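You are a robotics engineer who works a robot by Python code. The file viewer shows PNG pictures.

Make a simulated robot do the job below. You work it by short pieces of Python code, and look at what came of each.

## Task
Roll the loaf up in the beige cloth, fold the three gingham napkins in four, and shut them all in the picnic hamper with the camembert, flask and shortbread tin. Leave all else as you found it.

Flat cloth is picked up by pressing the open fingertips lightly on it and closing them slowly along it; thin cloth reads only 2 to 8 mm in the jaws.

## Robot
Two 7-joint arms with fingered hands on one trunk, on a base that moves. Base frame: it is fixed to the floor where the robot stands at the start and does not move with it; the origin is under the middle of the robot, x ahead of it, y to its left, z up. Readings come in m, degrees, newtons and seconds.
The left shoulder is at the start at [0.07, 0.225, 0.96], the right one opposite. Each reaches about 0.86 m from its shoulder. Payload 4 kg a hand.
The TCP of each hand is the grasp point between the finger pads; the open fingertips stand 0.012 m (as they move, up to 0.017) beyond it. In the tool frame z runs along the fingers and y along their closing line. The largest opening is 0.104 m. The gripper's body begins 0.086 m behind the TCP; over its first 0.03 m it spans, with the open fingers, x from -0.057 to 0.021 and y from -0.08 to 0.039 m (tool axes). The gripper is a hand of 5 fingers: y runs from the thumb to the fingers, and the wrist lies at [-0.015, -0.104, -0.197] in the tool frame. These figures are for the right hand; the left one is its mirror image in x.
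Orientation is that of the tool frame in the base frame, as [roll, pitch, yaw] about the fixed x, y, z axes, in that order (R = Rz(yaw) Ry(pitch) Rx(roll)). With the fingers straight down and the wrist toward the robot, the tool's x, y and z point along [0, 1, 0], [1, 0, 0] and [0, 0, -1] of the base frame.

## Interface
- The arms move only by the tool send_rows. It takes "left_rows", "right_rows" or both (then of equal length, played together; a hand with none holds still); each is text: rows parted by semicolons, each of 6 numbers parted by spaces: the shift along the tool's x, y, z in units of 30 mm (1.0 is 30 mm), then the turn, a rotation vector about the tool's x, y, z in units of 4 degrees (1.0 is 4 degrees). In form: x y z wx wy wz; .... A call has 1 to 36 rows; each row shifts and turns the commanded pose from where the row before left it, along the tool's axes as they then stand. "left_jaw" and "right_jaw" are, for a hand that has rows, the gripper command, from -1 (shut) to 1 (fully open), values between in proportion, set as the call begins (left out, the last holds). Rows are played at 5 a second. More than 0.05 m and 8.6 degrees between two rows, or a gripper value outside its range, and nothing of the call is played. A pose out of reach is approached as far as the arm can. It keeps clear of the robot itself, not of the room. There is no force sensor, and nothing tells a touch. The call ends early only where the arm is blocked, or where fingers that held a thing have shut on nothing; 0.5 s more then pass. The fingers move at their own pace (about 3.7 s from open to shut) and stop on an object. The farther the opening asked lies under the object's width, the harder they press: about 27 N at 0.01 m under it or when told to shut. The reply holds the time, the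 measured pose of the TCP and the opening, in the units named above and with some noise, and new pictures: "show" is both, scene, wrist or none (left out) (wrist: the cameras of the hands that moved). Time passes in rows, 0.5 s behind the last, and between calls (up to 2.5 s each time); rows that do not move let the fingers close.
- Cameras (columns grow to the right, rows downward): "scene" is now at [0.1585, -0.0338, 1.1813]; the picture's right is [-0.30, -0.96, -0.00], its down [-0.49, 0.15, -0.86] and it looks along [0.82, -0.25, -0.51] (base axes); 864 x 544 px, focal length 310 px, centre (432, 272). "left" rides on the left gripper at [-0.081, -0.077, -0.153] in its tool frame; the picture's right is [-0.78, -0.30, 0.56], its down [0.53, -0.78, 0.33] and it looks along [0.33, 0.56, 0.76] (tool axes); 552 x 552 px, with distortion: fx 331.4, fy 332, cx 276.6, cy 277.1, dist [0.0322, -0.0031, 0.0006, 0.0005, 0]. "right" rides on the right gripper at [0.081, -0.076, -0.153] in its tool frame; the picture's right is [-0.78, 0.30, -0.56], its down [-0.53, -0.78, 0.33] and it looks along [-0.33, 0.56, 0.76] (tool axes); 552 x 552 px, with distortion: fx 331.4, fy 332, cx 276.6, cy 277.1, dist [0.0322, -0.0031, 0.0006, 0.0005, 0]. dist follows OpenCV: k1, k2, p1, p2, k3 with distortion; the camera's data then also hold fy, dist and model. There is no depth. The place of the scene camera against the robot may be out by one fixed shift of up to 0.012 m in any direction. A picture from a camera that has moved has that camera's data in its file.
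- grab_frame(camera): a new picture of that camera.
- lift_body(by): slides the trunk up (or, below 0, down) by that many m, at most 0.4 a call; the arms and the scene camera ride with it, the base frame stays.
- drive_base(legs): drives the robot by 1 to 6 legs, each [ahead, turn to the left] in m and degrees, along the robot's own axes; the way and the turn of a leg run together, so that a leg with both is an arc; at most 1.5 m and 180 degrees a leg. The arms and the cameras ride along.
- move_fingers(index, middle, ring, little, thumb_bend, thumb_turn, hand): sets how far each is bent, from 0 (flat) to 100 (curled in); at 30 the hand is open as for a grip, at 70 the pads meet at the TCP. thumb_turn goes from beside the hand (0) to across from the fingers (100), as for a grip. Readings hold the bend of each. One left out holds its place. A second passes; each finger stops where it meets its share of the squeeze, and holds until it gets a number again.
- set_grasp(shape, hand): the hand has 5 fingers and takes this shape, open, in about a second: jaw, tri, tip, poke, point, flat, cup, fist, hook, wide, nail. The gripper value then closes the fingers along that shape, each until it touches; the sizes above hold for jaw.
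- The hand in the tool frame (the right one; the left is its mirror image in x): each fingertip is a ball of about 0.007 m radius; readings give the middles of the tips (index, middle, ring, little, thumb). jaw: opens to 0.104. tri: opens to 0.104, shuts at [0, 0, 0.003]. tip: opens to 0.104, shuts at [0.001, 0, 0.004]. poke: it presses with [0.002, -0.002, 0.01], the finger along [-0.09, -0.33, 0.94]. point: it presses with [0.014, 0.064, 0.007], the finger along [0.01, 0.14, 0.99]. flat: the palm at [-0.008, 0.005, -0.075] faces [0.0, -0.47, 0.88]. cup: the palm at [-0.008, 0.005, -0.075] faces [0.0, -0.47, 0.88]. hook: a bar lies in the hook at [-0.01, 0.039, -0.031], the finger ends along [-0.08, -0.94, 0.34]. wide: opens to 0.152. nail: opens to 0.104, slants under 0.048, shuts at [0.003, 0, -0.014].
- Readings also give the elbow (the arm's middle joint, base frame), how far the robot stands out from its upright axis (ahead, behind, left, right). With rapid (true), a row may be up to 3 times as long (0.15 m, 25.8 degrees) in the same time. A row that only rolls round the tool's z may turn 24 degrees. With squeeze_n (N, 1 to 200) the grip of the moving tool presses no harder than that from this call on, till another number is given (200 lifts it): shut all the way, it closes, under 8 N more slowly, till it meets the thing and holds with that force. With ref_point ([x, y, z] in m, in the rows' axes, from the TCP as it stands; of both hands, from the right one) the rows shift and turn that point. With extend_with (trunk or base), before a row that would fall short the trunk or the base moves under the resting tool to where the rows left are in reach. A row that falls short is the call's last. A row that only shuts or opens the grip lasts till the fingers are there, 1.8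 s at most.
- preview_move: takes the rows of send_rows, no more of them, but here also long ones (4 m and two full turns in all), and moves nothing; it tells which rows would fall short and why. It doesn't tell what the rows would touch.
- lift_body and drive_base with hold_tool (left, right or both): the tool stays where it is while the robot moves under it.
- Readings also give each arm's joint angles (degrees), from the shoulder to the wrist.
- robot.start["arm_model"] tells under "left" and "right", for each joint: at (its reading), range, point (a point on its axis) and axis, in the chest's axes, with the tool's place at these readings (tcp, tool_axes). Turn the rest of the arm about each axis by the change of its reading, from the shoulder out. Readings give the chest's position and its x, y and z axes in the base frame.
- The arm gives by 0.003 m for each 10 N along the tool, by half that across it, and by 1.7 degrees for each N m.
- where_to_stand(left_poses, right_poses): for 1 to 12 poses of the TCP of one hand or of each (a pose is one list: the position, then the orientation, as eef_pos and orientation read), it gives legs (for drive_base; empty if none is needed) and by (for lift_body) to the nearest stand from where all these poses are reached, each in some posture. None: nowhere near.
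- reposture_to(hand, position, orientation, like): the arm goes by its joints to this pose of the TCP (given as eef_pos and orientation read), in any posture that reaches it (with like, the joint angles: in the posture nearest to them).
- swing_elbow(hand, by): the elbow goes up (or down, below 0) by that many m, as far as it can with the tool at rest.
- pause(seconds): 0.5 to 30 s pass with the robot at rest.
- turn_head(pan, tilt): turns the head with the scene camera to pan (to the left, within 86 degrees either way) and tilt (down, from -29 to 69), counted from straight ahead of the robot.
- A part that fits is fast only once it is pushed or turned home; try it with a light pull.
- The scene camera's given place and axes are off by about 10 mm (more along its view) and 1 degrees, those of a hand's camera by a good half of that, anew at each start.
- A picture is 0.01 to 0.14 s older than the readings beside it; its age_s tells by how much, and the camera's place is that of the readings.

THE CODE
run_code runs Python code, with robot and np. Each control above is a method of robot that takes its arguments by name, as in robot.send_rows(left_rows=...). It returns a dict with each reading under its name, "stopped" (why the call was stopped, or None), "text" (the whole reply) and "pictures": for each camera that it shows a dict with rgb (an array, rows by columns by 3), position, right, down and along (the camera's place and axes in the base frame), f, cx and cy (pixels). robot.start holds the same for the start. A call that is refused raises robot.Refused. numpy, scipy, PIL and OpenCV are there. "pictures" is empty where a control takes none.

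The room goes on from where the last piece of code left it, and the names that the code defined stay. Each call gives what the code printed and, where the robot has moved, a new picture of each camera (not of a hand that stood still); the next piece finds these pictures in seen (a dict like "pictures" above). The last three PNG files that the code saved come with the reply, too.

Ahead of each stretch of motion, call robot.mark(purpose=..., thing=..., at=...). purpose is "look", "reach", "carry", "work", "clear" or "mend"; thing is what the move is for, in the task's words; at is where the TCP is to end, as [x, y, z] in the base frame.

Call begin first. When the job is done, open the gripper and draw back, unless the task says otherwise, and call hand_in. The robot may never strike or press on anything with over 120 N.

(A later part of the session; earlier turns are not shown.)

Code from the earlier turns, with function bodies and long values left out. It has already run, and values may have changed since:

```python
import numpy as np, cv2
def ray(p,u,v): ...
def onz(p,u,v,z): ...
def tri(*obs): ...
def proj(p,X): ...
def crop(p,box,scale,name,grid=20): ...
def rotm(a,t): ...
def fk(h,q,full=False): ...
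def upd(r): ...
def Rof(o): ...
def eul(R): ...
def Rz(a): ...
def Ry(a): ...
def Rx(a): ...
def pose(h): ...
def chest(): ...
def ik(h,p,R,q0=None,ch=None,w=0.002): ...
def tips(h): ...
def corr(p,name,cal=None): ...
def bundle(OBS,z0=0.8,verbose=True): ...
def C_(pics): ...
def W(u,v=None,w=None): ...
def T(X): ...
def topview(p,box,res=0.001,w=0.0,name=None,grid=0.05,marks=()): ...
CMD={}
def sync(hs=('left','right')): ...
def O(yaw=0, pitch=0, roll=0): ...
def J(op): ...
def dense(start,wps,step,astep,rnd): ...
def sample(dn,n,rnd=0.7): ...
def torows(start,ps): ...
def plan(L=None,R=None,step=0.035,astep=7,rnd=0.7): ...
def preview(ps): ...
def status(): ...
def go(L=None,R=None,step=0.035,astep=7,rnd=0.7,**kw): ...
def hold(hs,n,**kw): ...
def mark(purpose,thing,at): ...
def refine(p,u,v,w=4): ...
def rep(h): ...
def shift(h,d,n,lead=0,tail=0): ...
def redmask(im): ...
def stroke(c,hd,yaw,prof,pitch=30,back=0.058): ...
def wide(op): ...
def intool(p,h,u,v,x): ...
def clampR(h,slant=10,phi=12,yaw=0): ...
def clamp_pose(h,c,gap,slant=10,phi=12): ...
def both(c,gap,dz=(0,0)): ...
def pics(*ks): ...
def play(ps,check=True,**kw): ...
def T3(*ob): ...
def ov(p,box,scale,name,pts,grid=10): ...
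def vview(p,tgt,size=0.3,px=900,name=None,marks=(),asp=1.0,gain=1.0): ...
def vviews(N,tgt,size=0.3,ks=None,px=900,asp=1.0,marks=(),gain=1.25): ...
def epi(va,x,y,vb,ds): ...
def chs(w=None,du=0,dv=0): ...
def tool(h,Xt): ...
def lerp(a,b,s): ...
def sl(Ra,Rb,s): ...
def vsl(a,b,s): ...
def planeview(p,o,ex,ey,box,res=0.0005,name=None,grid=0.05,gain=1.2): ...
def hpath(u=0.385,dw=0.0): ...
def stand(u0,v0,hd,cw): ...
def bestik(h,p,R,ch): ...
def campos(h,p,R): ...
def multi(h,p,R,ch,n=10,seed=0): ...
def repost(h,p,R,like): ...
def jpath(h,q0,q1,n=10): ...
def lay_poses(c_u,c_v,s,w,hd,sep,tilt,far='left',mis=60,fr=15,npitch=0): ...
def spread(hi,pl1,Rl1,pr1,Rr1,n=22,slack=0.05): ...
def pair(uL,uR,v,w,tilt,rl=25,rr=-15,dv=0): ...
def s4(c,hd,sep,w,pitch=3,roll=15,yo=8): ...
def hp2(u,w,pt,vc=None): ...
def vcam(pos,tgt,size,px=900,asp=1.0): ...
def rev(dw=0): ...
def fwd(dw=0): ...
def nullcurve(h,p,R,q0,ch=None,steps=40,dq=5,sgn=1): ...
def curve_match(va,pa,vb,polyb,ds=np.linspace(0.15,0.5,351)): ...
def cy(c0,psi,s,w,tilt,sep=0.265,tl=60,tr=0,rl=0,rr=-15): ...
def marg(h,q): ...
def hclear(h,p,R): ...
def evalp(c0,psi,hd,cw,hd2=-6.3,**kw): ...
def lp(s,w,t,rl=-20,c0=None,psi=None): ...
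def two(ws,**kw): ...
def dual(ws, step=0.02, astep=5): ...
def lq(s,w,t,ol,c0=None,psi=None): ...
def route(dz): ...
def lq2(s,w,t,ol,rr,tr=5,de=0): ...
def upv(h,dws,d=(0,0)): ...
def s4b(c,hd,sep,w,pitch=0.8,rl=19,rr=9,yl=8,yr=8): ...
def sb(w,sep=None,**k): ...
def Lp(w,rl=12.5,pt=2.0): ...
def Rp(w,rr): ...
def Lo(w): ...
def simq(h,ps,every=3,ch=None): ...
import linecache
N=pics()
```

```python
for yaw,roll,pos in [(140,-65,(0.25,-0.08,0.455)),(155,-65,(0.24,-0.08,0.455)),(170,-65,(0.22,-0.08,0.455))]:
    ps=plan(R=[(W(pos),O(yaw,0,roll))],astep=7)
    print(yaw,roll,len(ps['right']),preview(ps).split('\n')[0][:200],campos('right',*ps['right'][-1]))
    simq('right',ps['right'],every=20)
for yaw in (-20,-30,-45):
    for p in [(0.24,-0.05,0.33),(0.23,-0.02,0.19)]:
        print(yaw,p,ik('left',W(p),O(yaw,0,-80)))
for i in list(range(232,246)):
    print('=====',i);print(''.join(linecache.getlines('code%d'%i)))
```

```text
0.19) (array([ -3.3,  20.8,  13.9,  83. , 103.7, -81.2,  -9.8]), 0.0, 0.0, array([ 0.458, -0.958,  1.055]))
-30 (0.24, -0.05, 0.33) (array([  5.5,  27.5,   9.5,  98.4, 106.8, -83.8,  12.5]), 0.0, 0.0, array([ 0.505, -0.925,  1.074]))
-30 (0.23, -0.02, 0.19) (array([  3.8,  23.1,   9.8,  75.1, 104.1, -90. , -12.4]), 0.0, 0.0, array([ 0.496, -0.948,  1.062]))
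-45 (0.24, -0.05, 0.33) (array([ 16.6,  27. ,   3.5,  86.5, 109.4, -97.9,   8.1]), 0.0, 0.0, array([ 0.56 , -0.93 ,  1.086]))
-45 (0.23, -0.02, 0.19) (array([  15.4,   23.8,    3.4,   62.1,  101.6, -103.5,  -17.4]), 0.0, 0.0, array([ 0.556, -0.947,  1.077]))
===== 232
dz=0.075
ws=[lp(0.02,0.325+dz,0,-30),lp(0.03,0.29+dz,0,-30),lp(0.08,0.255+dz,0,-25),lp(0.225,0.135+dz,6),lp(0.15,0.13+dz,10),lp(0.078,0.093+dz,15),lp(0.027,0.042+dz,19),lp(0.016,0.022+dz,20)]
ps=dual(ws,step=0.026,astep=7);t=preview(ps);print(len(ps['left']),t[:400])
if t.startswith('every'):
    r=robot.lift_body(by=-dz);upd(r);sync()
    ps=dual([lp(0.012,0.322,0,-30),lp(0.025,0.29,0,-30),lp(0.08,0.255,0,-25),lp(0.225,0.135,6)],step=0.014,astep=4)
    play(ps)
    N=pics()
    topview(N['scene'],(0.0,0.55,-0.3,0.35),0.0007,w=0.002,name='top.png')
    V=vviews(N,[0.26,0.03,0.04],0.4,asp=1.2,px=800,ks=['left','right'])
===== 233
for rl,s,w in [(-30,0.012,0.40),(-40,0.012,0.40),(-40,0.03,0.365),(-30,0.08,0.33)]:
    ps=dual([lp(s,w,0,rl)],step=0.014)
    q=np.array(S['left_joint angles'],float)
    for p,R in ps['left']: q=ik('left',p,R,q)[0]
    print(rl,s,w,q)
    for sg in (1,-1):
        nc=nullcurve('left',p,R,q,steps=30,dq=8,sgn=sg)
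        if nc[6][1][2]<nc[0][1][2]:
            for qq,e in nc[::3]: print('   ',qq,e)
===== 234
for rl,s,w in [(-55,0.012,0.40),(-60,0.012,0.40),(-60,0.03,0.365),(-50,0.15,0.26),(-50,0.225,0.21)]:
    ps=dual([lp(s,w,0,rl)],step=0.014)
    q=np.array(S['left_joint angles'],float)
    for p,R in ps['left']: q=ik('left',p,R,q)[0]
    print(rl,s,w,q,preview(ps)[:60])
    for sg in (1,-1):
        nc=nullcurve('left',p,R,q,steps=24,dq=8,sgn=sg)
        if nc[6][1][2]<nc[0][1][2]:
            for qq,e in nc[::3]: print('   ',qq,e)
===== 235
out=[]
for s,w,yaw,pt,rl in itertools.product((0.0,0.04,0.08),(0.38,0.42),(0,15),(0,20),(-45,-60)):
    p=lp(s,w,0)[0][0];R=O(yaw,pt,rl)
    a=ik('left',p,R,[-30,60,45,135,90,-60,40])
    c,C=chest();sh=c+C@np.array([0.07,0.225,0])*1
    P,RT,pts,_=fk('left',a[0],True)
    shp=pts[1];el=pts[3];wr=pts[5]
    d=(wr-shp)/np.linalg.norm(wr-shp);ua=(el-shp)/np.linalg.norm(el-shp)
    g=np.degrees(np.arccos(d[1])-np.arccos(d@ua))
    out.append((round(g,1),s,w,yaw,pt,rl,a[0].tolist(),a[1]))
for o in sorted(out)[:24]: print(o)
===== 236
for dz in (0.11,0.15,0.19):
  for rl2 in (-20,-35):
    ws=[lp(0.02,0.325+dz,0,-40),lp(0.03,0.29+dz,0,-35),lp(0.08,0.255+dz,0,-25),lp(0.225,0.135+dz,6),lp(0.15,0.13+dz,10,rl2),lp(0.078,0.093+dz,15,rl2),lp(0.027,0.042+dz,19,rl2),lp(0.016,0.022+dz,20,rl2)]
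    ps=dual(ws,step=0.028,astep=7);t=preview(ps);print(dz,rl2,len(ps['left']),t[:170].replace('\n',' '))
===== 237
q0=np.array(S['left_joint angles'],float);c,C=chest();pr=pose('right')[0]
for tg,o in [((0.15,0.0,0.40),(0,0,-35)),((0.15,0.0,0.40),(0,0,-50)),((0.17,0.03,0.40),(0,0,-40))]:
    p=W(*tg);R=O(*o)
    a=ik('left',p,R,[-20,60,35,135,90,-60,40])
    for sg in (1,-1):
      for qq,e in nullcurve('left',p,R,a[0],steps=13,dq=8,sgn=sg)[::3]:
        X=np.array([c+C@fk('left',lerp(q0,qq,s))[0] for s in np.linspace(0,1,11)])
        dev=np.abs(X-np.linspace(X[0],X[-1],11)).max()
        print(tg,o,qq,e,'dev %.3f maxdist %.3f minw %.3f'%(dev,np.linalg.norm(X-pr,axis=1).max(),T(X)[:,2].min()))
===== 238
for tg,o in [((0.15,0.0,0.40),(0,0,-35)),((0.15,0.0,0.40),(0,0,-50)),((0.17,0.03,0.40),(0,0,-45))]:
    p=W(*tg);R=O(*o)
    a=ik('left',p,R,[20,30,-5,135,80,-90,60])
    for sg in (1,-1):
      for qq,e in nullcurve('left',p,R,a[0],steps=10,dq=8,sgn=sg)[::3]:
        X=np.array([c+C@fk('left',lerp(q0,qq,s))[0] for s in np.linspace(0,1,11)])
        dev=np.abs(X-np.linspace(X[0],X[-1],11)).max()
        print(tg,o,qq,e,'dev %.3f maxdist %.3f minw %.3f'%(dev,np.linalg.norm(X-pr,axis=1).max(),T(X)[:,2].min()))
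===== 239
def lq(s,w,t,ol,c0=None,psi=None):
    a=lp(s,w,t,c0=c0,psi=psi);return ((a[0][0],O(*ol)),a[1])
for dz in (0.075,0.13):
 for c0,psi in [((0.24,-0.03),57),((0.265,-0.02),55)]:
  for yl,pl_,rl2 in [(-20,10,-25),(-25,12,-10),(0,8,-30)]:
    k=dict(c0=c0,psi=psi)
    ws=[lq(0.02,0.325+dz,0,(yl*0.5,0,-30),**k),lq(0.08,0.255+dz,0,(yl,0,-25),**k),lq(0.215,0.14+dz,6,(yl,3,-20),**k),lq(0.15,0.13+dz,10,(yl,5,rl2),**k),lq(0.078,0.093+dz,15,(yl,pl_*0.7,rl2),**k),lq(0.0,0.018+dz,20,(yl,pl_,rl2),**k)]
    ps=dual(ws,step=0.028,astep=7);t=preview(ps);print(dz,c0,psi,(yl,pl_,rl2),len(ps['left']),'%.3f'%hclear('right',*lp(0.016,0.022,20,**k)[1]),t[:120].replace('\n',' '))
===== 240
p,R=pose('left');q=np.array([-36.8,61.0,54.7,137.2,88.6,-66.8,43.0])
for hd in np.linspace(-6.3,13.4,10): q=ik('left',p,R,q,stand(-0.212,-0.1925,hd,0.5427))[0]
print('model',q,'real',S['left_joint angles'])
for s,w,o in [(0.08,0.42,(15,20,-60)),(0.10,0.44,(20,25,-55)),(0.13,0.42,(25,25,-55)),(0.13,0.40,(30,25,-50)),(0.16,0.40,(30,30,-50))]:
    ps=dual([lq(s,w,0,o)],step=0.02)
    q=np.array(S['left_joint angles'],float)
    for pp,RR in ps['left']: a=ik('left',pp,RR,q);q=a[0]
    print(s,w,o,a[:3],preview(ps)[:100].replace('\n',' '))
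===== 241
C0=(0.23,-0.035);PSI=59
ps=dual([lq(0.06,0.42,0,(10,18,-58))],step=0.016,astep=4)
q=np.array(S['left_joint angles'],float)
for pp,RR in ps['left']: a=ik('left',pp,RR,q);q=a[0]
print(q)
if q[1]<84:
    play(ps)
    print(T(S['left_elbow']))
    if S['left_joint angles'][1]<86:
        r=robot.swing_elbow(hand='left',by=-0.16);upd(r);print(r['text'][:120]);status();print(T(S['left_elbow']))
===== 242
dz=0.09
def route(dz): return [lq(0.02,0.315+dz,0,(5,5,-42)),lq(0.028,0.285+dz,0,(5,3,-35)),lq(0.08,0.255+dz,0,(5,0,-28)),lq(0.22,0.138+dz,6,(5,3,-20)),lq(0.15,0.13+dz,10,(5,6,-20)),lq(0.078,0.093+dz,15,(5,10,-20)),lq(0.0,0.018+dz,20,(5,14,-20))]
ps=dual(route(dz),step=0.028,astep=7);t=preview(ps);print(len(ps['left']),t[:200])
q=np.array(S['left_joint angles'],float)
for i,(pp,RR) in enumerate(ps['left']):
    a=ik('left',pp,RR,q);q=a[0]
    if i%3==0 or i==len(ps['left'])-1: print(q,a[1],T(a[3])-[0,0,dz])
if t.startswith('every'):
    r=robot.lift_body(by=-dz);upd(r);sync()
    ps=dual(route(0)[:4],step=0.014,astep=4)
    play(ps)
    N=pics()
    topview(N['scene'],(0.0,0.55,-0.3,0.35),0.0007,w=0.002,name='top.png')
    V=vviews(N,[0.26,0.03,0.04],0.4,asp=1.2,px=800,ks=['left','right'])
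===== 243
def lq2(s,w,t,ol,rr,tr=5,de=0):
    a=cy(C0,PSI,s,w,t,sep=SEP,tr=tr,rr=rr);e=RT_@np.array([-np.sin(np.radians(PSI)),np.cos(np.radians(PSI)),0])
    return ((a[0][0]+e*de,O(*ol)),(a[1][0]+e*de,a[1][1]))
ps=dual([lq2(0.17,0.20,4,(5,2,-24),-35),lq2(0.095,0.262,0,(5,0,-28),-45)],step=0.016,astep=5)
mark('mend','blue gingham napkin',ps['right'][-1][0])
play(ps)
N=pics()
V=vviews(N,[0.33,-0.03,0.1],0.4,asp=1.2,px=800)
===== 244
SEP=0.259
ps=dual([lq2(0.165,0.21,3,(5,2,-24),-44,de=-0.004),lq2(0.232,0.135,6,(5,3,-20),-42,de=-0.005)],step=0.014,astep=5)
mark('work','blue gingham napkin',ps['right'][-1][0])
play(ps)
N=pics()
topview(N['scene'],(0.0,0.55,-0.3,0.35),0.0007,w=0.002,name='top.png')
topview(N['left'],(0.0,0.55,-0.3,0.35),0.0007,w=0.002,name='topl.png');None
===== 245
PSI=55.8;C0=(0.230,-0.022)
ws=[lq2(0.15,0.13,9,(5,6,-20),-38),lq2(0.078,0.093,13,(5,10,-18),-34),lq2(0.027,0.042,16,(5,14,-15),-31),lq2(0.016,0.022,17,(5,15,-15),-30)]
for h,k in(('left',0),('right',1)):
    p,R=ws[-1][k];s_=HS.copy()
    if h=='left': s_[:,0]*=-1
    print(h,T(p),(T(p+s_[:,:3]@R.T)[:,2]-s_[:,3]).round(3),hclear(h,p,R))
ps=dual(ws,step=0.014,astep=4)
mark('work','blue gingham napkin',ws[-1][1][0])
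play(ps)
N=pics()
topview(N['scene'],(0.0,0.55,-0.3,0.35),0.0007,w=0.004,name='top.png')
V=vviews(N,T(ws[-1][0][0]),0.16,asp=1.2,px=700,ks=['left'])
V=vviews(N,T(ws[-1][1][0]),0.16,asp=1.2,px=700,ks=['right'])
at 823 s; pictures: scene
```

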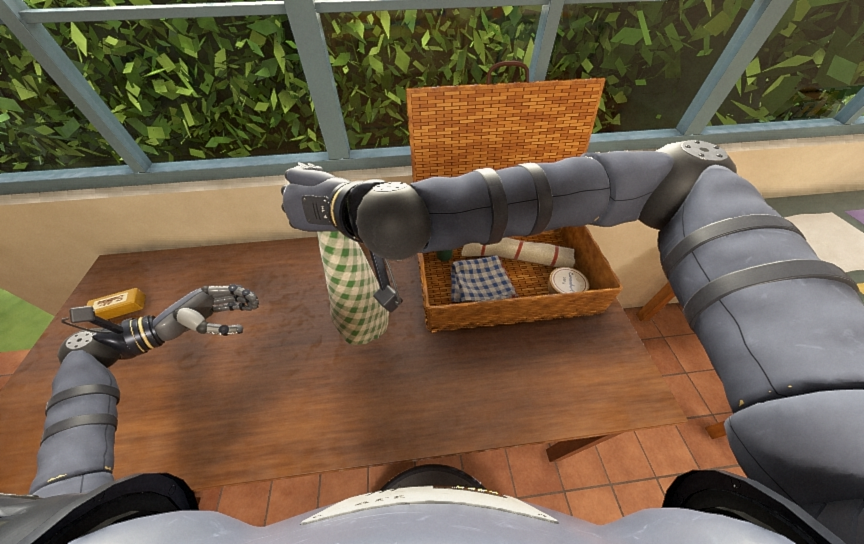

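```python
for yaw,roll,pos in [(140,-65,(0.25,-0.08,0.455)),(155,-65,(0.24,-0.08,0.455)),(170,-65,(0.22,-0.08,0.455))]:
    ps=plan(R=[(W(pos),O(yaw,0,roll))],astep=7)
    print(yaw,roll,len(ps['right']),preview(ps).split('\n')[0][:200],campos('right',*ps['right'][-1]))
    simq('right',ps['right'],every=20)
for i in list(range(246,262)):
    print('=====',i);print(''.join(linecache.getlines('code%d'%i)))
```

```text
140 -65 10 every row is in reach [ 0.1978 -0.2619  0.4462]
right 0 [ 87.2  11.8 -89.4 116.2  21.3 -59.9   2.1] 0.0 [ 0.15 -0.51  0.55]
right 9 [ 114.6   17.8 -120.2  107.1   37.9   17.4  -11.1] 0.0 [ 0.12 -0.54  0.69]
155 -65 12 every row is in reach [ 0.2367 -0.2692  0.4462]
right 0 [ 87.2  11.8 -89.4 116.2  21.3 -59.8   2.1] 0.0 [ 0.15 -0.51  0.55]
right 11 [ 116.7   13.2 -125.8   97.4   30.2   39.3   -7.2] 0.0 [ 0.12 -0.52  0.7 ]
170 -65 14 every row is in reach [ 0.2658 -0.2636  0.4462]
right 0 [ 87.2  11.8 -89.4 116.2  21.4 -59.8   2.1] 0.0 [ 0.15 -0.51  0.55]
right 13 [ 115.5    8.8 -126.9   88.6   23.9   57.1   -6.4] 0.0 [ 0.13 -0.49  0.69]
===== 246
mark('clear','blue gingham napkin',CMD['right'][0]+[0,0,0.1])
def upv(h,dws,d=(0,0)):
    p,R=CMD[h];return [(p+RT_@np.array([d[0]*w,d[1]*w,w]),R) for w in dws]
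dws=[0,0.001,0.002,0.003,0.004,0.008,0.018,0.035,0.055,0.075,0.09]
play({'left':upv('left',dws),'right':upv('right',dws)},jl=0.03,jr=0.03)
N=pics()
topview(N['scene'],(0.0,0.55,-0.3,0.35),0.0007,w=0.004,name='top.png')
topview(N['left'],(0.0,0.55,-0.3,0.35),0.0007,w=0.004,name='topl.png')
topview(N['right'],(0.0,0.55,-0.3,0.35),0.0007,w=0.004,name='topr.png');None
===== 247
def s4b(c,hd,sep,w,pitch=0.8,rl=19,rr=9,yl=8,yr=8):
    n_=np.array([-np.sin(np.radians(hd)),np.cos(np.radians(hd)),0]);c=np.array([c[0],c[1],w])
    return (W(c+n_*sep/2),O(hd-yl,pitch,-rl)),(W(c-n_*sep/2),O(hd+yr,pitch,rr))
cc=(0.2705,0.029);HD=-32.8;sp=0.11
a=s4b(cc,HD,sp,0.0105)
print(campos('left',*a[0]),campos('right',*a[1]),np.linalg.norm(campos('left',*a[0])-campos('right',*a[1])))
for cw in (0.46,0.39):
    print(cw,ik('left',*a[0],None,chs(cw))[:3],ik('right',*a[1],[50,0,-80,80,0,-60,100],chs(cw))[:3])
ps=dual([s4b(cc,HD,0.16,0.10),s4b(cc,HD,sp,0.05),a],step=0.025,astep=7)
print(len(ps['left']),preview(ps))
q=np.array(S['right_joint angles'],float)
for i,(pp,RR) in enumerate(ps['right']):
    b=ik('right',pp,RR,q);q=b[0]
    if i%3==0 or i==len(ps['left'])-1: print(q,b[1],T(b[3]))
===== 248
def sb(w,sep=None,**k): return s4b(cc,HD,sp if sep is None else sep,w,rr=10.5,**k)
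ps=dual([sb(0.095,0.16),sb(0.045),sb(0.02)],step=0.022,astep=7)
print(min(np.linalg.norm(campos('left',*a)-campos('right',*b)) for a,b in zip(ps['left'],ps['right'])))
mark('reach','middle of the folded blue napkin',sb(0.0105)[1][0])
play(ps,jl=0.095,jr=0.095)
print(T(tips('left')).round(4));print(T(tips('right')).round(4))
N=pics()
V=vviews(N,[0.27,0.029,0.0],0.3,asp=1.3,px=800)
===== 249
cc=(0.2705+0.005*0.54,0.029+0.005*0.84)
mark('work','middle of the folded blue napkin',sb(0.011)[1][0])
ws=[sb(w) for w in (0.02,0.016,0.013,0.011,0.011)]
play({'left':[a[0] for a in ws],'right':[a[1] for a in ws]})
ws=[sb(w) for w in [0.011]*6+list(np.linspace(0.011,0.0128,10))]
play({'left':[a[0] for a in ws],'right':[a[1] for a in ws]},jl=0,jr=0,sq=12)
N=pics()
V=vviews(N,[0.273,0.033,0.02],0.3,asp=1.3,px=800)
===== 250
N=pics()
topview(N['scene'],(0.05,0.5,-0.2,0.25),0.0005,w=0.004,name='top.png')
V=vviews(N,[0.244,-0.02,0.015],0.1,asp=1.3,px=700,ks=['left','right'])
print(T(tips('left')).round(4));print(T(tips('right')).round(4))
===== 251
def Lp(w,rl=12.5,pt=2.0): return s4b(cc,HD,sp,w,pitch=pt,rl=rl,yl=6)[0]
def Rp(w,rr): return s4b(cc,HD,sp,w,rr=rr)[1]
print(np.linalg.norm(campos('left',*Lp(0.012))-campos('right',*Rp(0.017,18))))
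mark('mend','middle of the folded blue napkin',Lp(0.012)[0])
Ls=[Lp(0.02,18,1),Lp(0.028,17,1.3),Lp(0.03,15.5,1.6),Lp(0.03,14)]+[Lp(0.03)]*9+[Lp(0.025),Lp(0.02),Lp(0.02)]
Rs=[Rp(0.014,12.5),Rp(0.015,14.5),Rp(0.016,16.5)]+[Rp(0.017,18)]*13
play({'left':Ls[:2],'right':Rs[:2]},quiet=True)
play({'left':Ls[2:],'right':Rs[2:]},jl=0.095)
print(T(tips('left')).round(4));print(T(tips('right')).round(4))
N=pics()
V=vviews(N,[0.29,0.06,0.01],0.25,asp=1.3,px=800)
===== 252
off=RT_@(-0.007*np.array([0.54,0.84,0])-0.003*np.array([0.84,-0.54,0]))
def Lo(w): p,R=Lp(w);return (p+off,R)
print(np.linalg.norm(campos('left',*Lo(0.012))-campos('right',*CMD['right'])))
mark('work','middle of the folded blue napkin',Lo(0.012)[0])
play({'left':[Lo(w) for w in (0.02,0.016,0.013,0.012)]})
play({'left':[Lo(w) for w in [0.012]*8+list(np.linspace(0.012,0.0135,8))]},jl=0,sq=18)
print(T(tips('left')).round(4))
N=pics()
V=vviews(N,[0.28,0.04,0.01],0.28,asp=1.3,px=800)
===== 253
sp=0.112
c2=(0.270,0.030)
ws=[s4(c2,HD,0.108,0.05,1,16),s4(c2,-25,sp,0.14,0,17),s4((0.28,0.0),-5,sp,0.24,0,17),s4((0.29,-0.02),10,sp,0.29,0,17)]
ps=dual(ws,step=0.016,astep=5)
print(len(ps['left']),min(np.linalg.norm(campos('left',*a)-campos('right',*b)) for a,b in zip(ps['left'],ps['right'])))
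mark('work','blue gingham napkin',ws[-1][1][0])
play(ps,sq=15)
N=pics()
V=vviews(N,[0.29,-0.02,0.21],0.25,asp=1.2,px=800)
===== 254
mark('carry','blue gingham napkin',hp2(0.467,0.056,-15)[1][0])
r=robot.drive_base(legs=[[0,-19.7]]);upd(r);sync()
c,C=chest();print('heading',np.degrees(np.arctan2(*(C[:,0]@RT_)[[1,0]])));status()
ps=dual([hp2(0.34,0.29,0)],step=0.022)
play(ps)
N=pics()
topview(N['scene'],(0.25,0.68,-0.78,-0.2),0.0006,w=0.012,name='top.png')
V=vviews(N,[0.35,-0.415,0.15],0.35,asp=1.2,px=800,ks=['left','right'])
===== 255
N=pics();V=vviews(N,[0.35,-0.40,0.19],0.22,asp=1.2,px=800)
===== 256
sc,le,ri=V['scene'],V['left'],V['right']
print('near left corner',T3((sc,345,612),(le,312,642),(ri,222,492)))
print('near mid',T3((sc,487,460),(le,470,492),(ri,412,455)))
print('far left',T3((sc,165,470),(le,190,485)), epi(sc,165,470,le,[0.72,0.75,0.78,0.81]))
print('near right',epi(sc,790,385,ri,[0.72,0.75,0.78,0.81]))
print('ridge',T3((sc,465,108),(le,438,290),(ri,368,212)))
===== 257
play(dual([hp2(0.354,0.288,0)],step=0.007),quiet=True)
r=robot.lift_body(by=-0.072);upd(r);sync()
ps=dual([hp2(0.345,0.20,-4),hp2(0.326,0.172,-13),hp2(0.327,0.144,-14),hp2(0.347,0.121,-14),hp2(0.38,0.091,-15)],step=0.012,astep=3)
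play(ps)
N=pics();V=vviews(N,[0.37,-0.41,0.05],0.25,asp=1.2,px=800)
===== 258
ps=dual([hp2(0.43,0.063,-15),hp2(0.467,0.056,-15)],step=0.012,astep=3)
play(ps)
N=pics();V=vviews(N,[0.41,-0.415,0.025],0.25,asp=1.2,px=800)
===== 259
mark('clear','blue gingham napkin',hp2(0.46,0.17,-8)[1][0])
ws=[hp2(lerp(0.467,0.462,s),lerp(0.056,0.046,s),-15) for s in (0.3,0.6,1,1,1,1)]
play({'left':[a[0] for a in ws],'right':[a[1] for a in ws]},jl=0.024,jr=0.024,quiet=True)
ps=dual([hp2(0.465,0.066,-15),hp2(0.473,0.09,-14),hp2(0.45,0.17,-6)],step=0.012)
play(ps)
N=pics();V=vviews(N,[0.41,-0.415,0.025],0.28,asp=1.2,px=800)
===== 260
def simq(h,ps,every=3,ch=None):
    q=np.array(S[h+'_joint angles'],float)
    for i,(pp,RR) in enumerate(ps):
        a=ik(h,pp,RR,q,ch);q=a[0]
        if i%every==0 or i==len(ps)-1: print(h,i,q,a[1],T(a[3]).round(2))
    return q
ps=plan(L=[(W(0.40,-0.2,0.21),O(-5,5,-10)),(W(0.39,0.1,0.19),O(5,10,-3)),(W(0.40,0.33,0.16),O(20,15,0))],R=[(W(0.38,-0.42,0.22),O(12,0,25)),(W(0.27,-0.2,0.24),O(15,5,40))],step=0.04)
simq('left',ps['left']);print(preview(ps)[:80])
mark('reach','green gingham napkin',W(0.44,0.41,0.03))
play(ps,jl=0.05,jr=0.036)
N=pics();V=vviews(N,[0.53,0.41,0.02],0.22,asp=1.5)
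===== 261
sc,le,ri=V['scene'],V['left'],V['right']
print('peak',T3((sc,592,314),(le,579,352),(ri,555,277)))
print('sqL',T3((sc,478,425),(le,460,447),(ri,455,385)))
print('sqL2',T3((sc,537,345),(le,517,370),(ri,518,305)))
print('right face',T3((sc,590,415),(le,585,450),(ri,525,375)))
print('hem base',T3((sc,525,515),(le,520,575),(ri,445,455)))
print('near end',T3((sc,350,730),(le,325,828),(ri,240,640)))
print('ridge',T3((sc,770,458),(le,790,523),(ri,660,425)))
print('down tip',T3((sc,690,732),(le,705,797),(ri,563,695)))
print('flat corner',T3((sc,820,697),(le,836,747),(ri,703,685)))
at 823 s; pictures: scene
```

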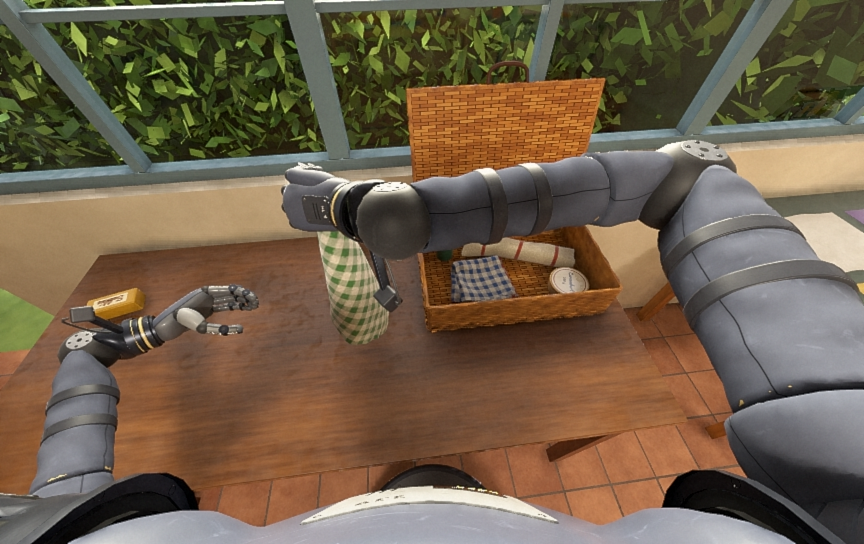

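```python
mark('reach','second corner of the green napkin',W(0.25,0.08,0.27))
ps=plan(L=[(W(0.26,0.085,0.27),O(-15,0,-80))],R=[(W(0.245,-0.085,0.455),O(170,0,-65))],astep=5.5)
r=play(ps,jl=0.035)
```

```text
left T [0.2599 0.0844 0.2705] err [-0.0001 -0.0006  0.0005] ang 0.4 open 0.0362 q [-1.0, 31.5, 23.2, 82.8, 110.9, -85.2, -1.1]
right T [ 0.2438 -0.0862  0.4574] err [-0.0012 -0.0012  0.0024] ang 0.2 open 0.0 q [110.3, 10.6, -120.9, 82.6, 14.6, 60.1, 0.6]
t 827.2 chest [-0.212  -0.1925  0.5599] stopped None
at 827 s; pictures: scene, right, left
```

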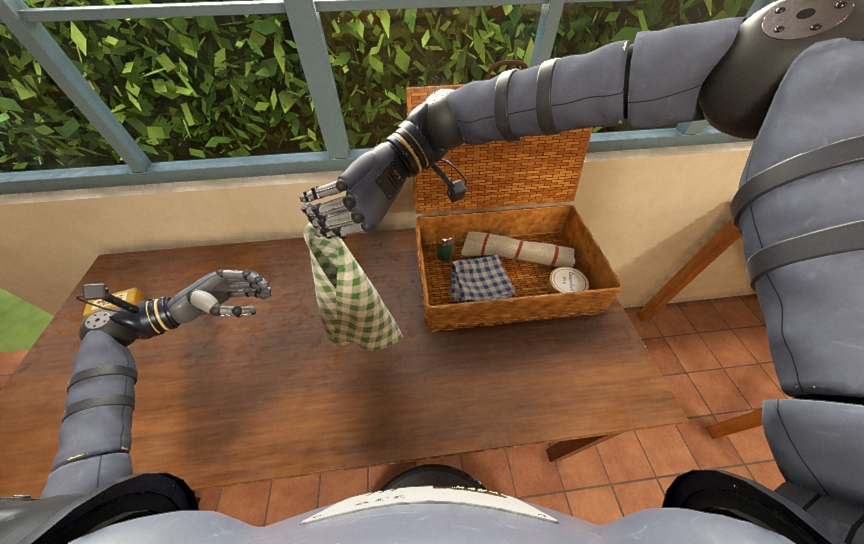

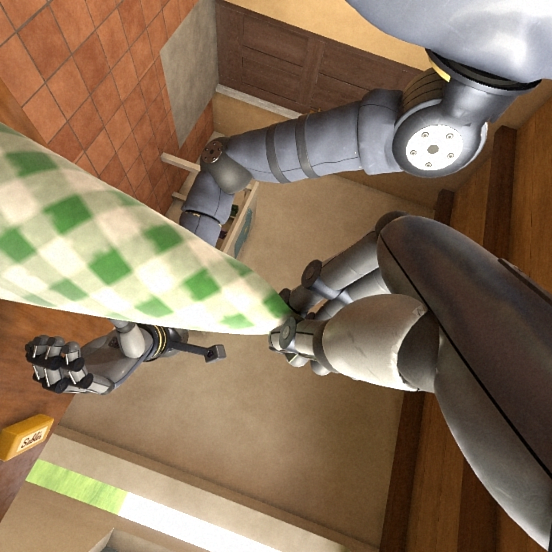

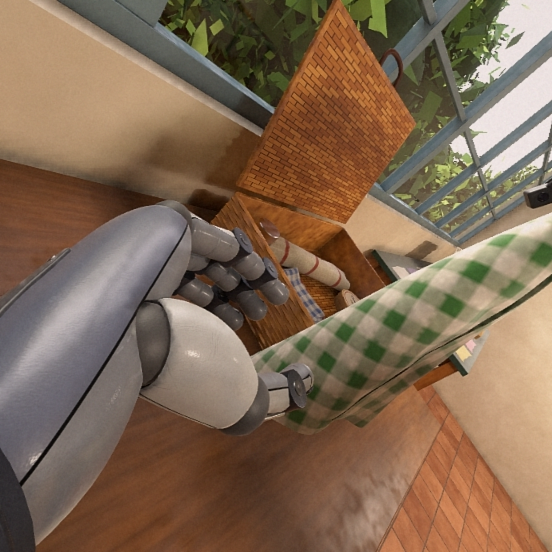

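```python
N=pics();status()
V=vviews(N,(0.245,-0.06,0.24),0.36,px=950,asp=0.8,gain=1.3)
```

```text
left T [0.2599 0.0844 0.2705] err [-0.0001 -0.0006  0.0005] ang 0.4 open 0.0362 q [-1.0, 31.5, 23.2, 82.8, 110.9, -85.2, -1.1]
right T [ 0.2438 -0.0862  0.4574] err [-0.0012 -0.0012  0.0024] ang 0.2 open 0.0 q [110.3, 10.6, -120.9, 82.6, 14.6, 60.1, 0.6]
t 827.2 chest [-0.212  -0.1925  0.5599] stopped None
at 828 s; pictures: v_scene.png, v_left.png, v_right.png
```

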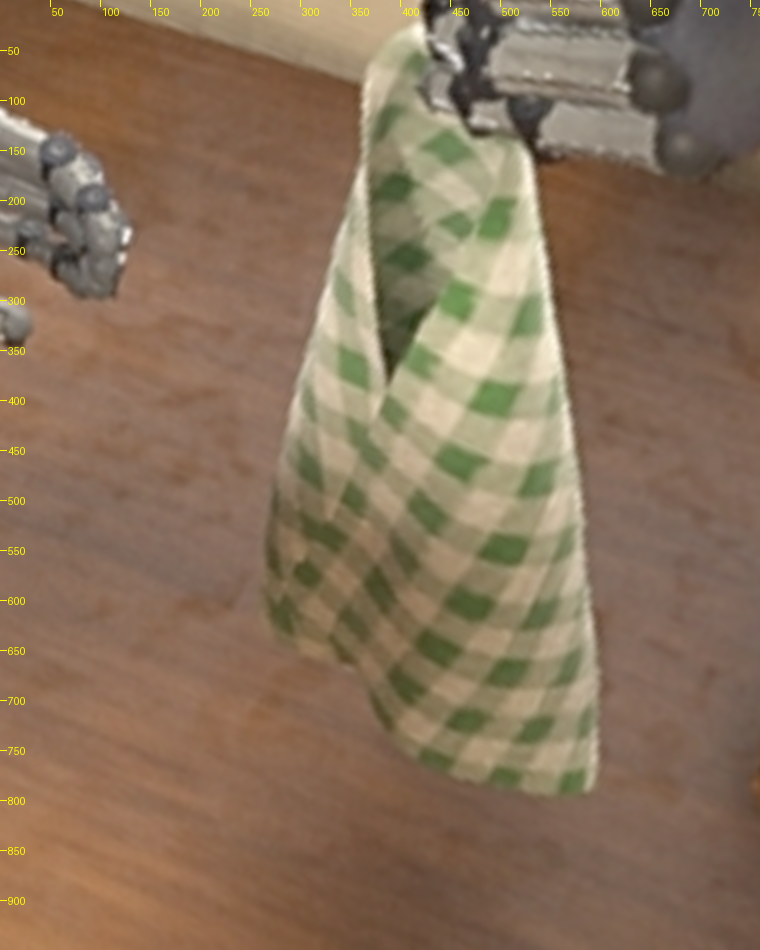

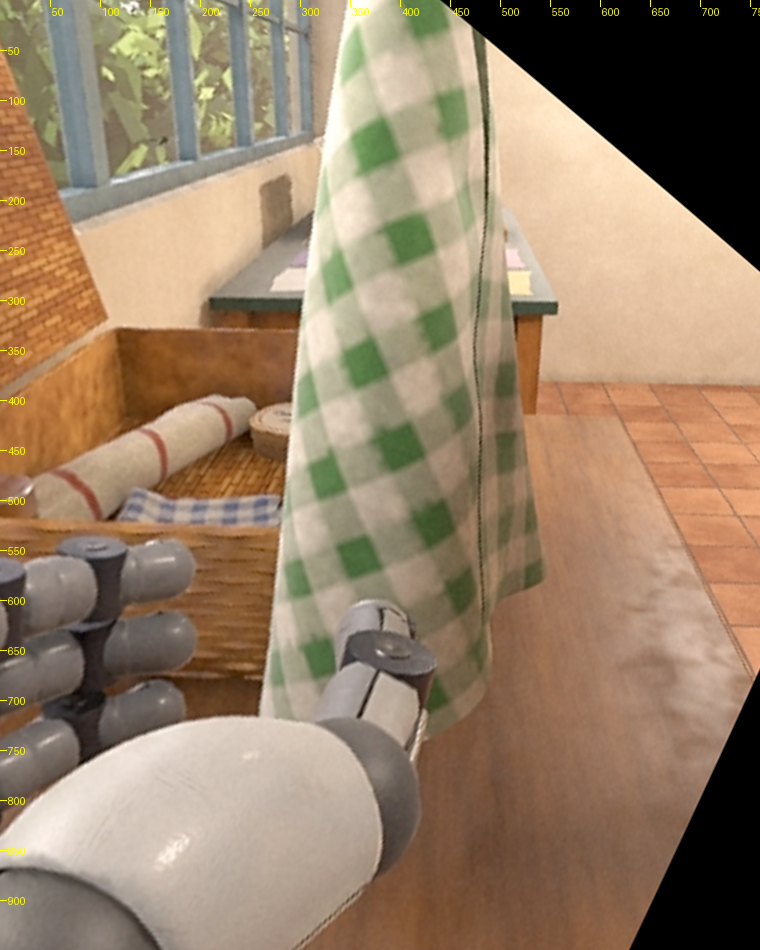

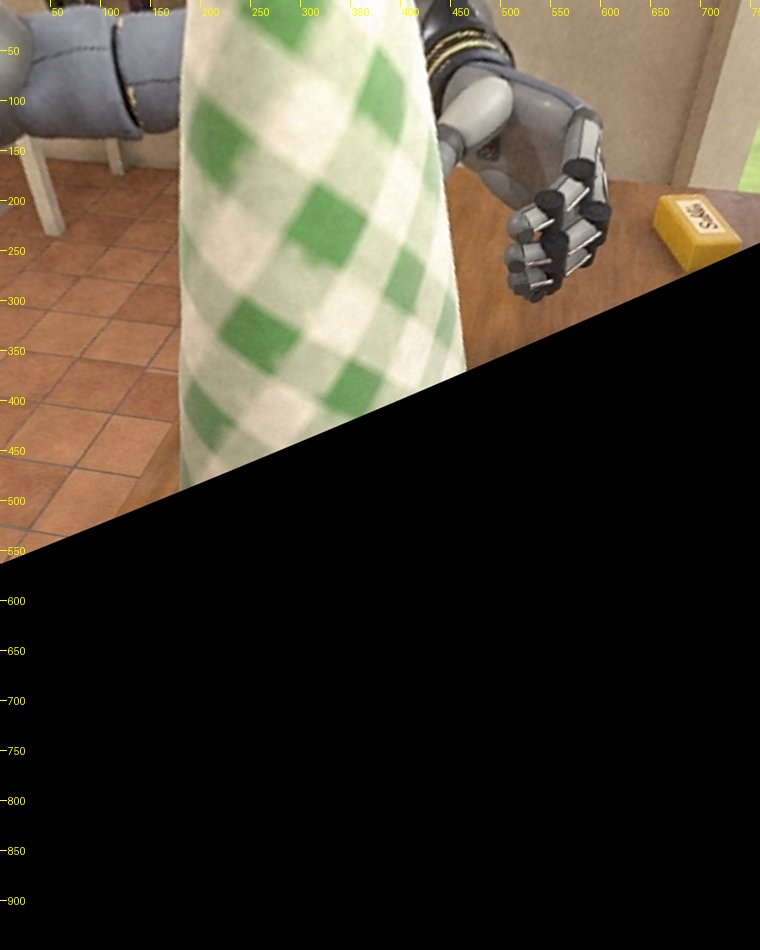

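```python
N=pics()
V=vviews(N,(0.225,-0.06,0.25),0.24,ks=['scene','left'],px=1000,asp=0.8,gain=1.3)
```

```text
at 828 s; pictures: v_scene.png, v_left.png
```

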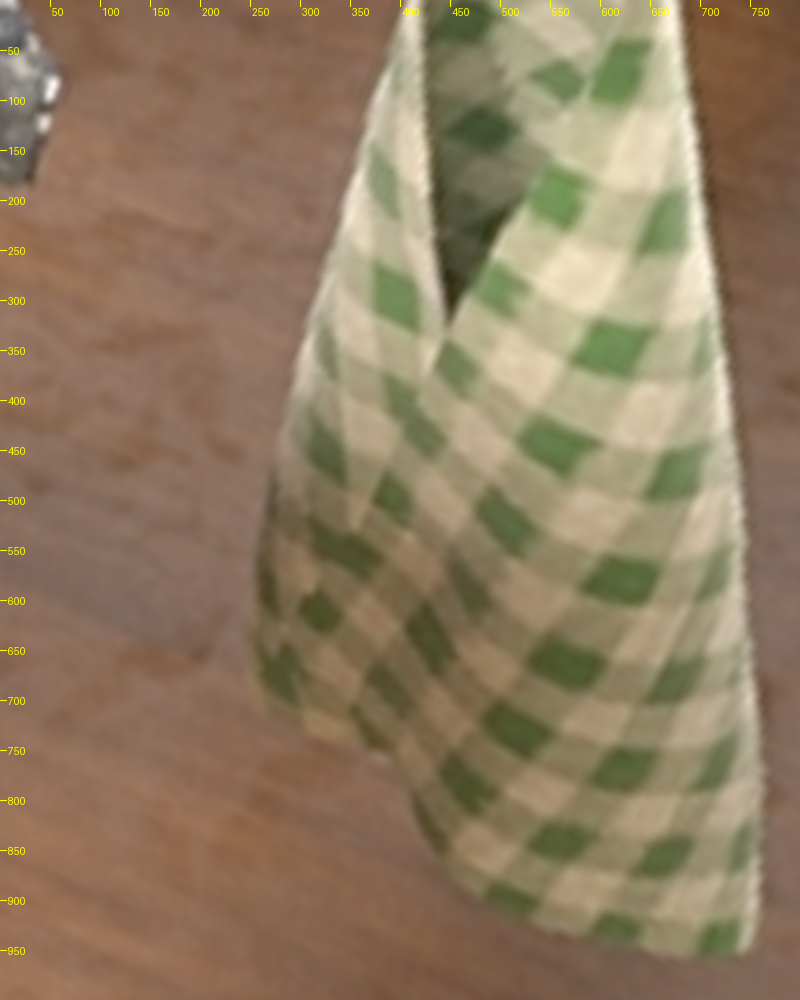

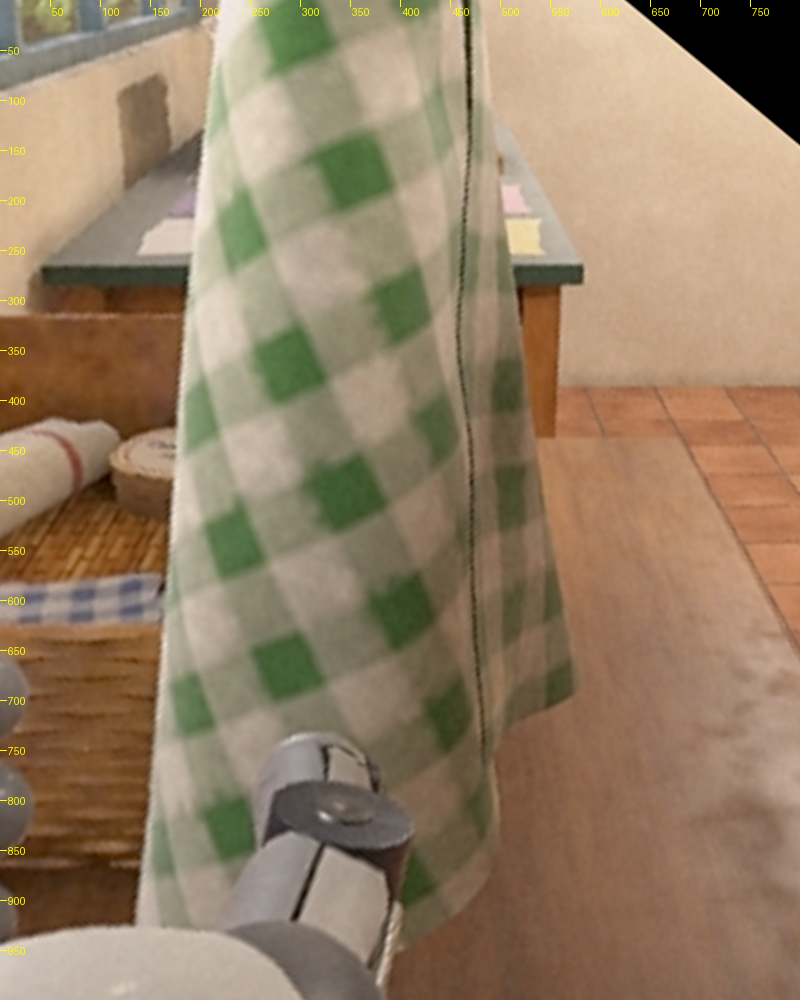

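```python
sc,le=V['scene'],V['left']
hemS=[(615,30),(585,100),(525,200),(470,285),(440,340),(403,425),(372,490),(335,555),(297,615)]
hemL=[(471,-300),(470,0),(470,100),(462,300),(463,380),(471,470),(474,620),(487,765)]
for o in curve_match(sc,hemS,le,hemL,np.linspace(0.35,0.75,401)): print('hemA',o)
print('corner',T3((sc,297,615),(le,487,768)))
hemB=[(422,0),(428,150),(445,320)]
for o in curve_match(sc,hemB,le,[(466,-500),(464,0),(466,100),(458,300)],np.linspace(0.35,0.75,401)): print('hemB',o)
print(T(sc['position']),T(le['position']))
print('flap end',T3((sc,745,950),(le,577,690)))
for a in [(395,300),(327,450),(278,675)]:
    print(a,epi(sc,*a,le,[0.5,0.55,0.6,0.65,0.7]))
```

```text
hemA ([0.219, -0.105, 0.43], 56.1, [429.0, -337.0])
hemA ([0.209, -0.104, 0.421], 2.8, [474.0, -291.0])
hemA ([0.21, -0.093, 0.389], 2.6, [471.0, -133.0])
hemA ([0.209, -0.083, 0.359], 1.5, [471.0, 13.0])
hemA ([0.209, -0.076, 0.338], 2.0, [470.0, 114.0])
hemA ([0.21, -0.067, 0.302], 1.3, [464.0, 279.0])
hemA ([0.21, -0.06, 0.273], 1.3, [464.0, 408.0])
hemA ([0.208, -0.051, 0.243], 1.8, [471.0, 542.0])
hemA ([0.206, -0.04, 0.213], 0.6, [480.0, 676.0])
corner (array([ 0.2093, -0.0338,  0.1954]), [0.006, 0.006])
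hemB ([0.212, -0.07, 0.43], 3.3, [469.0, -371.0])
hemB ([0.212, -0.072, 0.391], 3.0, [465.0, -151.0])
hemB ([0.21, -0.077, 0.343], 0.4, [466.0, 87.0])
[-0.0973 -0.2077  0.7559] [0.2224 0.2326 0.3731]
flap end (array([ 0.1809, -0.1636,  0.1463]), [0.0179, 0.0179])
(395, 300) [([0.191, -0.074, 0.37], [558.0, -41.0]), ([0.22, -0.061, 0.331], [423.0, 152.0]), ([0.249, -0.048, 0.293], [291.0, 341.0]), ([0.278, -0.034, 0.254], [161.0, 527.0]), ([0.307, -0.021, 0.216], [33.0, 708.0])]
(327, 450) [([0.165, -0.072, 0.352], [677.0, 47.0]), ([0.191, -0.058, 0.312], [555.0, 244.0]), ([0.217, -0.045, 0.272], [435.0, 437.0]), ([0.243, -0.031, 0.231], [318.0, 626.0]), ([0.27, -0.018, 0.191], [203.0, 810.0])]
(278, 675) [([0.128, -0.079, 0.328], [825.0, 155.0]), ([0.15, -0.066, 0.286], [722.0, 350.0]), ([0.173, -0.053, 0.243], [621.0, 540.0]), ([0.195, -0.04, 0.2], [524.0, 724.0]), ([0.218, -0.027, 0.157], [429.0, 902.0])]
at 828 s; pictures: none, as the robot has not moved
```

```python
Rl=O(22,0,-80)
ps=plan(L=[(W(0.20,0.0,0.35),O(12,0,-80)),(W(0.178,-0.055,0.385),Rl)],step=0.025,astep=6)
print(preview(ps)[:100]);simq('left',ps['left'])
for p in [(0.2,-0.105,0.385),(0.195,-0.075,0.27),(0.185,-0.05,0.21)]: print(ik('left',W(p),Rl))
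mark('reach','second corner of the green napkin',W(0.19,-0.05,0.21))
play(ps,jl=0.024)
N=pics();print(T(tips('left')))
V=vviews(N,(0.205,-0.075,0.37),0.16,ks=['scene','left'],px=800,asp=1.1,gain=1.3,marks=list(T(tips('left')))+list(T(tips('right'))))
```

```text
left hand would fall short: row 10, 11 (row 10: joint 4 at its end (1 is at the shoulder); short by 
left 0 [ -1.8  31.3  23.5  84.  110.8 -84.5  -0.1] 0.0 [-0.09  0.2   0.28]
left 3 [-15.4  22.9  30.4 109.7 103.6 -69.4  13.5] 0.0 [-0.17  0.17  0.27]
left 6 [-25.6  12.3  31.6 132.4  87.8 -57.1  28.5] 0.0 [-0.23  0.12  0.26]
left 9 [-22.5  -9.9  31.4 142.   74.1 -65.   28.1] 0.0149 [-0.23 -0.01  0.25]
left 10 [-22.  -11.8  31.7 142.   73.9 -66.   27. ] 0.017 [-0.23 -0.02  0.25]
(array([-18.6, -21. ,  21.7, 142. ,  59.3, -65.8,  25.7]), 0.0163, 4.7, array([ 0.371, -1.19 ,  1.06 ]))
(array([-29.7, -14.2,  21.6, 129.7,  73.2, -52.1,   9.4]), 0.0, 0.0, array([ 0.31 , -1.152,  1.071]))
(array([-31.4,  -9.6,  23.2, 118.3,  87.3, -49.1,  -4.6]), 0.0, 0.0, array([ 0.299, -1.125,  1.072]))
Traceback (most recent call last):
  File "code293", line 6, in <module>
    play(ps,jl=0.024)
    ~~~~^^^^^^^^^^^^^
  File "code98", line 8, in play
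    if not t.startswith('every row is in reach'): raise RuntimeError('preview: '+t[:600])
                                                  ^^^^^^^^^^^^^^^^^^^^^^^^^^^^^^^^^^^^^^^
RuntimeError: preview: left hand would fall short: row 10, 11 (row 10: joint 4 at its end (1 is at the shoulder); short by 0.019 m and 3.0 degrees; the last pose is in reach with the trunk moved by 0.05 m; with extend_with the robot looks for a place from which the rows are in reach)
left fingertips at the last pose, as now bent (base frame): [[0.78, -1.124, 1.19], [0.778, -1.122, 1.174], [0.776, -1.115, 1.159], [0.772, -1.101, 1.145], [0.735, -1.145, 1.185]]
at 828 s; pictures: scene
```

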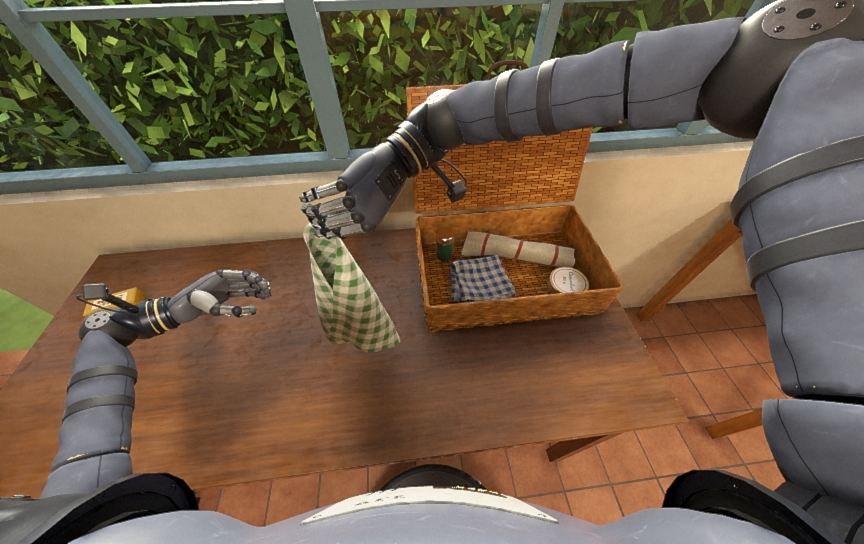

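```python
D_=np.array([0.08,0.015,0])
Rl=O(18,0,-80)
ps=plan(L=[(W(0.258,-0.02,0.385),Rl)],R=[(W(np.array([0.245,-0.085,0.455])+D_),CMD['right'][1])],step=0.012,astep=4)
print(len(ps['left']),preview(ps)[:100]);simq('left',ps['left'],6);simq('right',ps['right'],20)
for p in [(0.2,-0.105,0.385),(0.195,-0.075,0.27),(0.185,-0.05,0.21)]: print(ik('left',W(np.array(p)+D_),Rl))
play(ps,jl=0.024)
```

```text
15 every row is in reach
left fingertips at the last pose, as now bent (base frame): [[0.857, -1.083, 1
left 0 [ -1.2  31.5  23.2  83.1 110.9 -85.   -0.5] 0.0 [-0.09  0.2   0.28]
left 6 [-11.1  24.6  27.4 108.6 101.  -66.4  17.1] 0.0 [-0.14  0.17  0.27]
left 12 [-15.2  16.9  25.  130.6  75.4 -53.6  42. ] 0.0 [-0.17  0.13  0.25]
left 14 [-14.9  14.9  24.  133.8  69.2 -53.4  46.8] 0.0 [-0.17  0.12  0.25]
right 0 [ 110.    10.2 -121.    82.    14.6   60.1    0.6] 0.0 [ 0.14 -0.5   0.66]
right 14 [ 103.6   -0.8 -121.5   53.7   14.    75.4    3.8] 0.0 [ 0.16 -0.44  0.63]
(array([ -3.4,  -9.4,  20.4, 134.1,  51.4, -68.5,  39.3]), 0.0, 0.0, array([ 0.453, -1.127,  1.033]))
(array([-14. ,  -3.8,  21.4, 118.1,  70.8, -53.7,  17.5]), 0.0, 0.0, array([ 0.393, -1.094,  1.036]))
(array([-17.1,   0.4,  21.7, 107.7,  84.5, -49.5,   3.3]), 0.0, 0.0, array([ 0.375, -1.069,  1.039]))
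left T [ 0.2573 -0.0202  0.3854] err [-0.0007 -0.0002  0.0004] ang 0.4 open 0.0217 q [-16.1, 16.9, 23.1, 134.2, 69.1, -50.8, 48.0]
right T [ 0.3239 -0.0707  0.4571] err [-0.0011 -0.0007  0.0021] ang 0.2 open 0.0 q [102.0, 0.5, -117.3, 54.1, 9.3, 75.0, 6.0]
t 831.9 chest [-0.2121 -0.1923  0.5596] stopped None
at 832 s; pictures: scene, right, left
```

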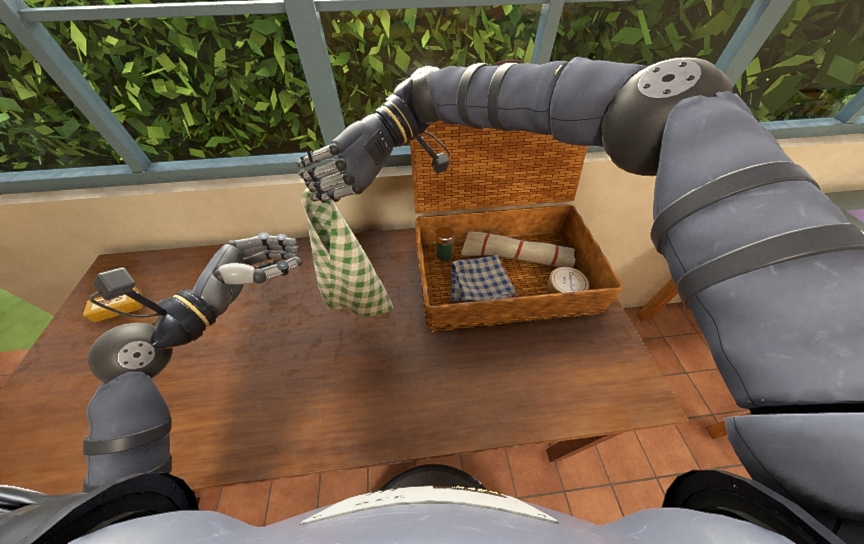

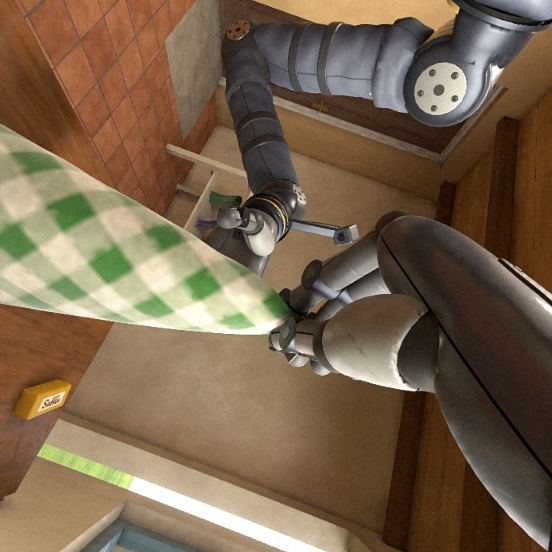

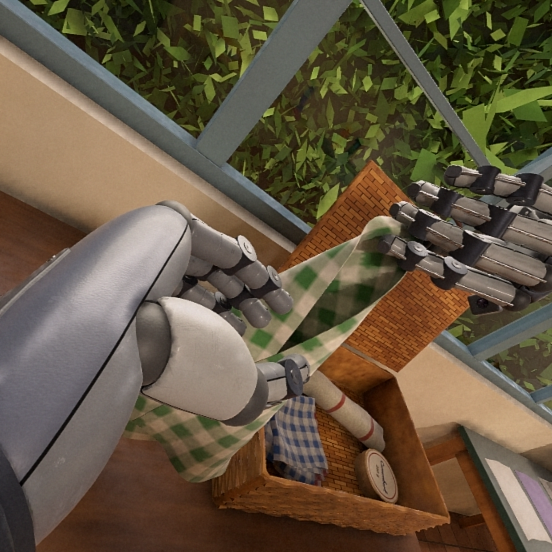

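```python
N=pics();print(T(tips('left')))
V=vviews(N,(0.285,-0.06,0.37),0.16,ks=['scene','left'],px=800,asp=1.1,gain=1.3,marks=list(T(tips('left')))+list(T(tips('right'))))
```

```text
[[ 0.2764 -0.0185  0.3908]
 [ 0.2759 -0.0162  0.3743]
 [ 0.2738 -0.0104  0.3592]
 [ 0.2716  0.0047  0.3452]
 [ 0.2393 -0.0283  0.3845]]
at 834 s; pictures: v_scene.png, v_left.png
```

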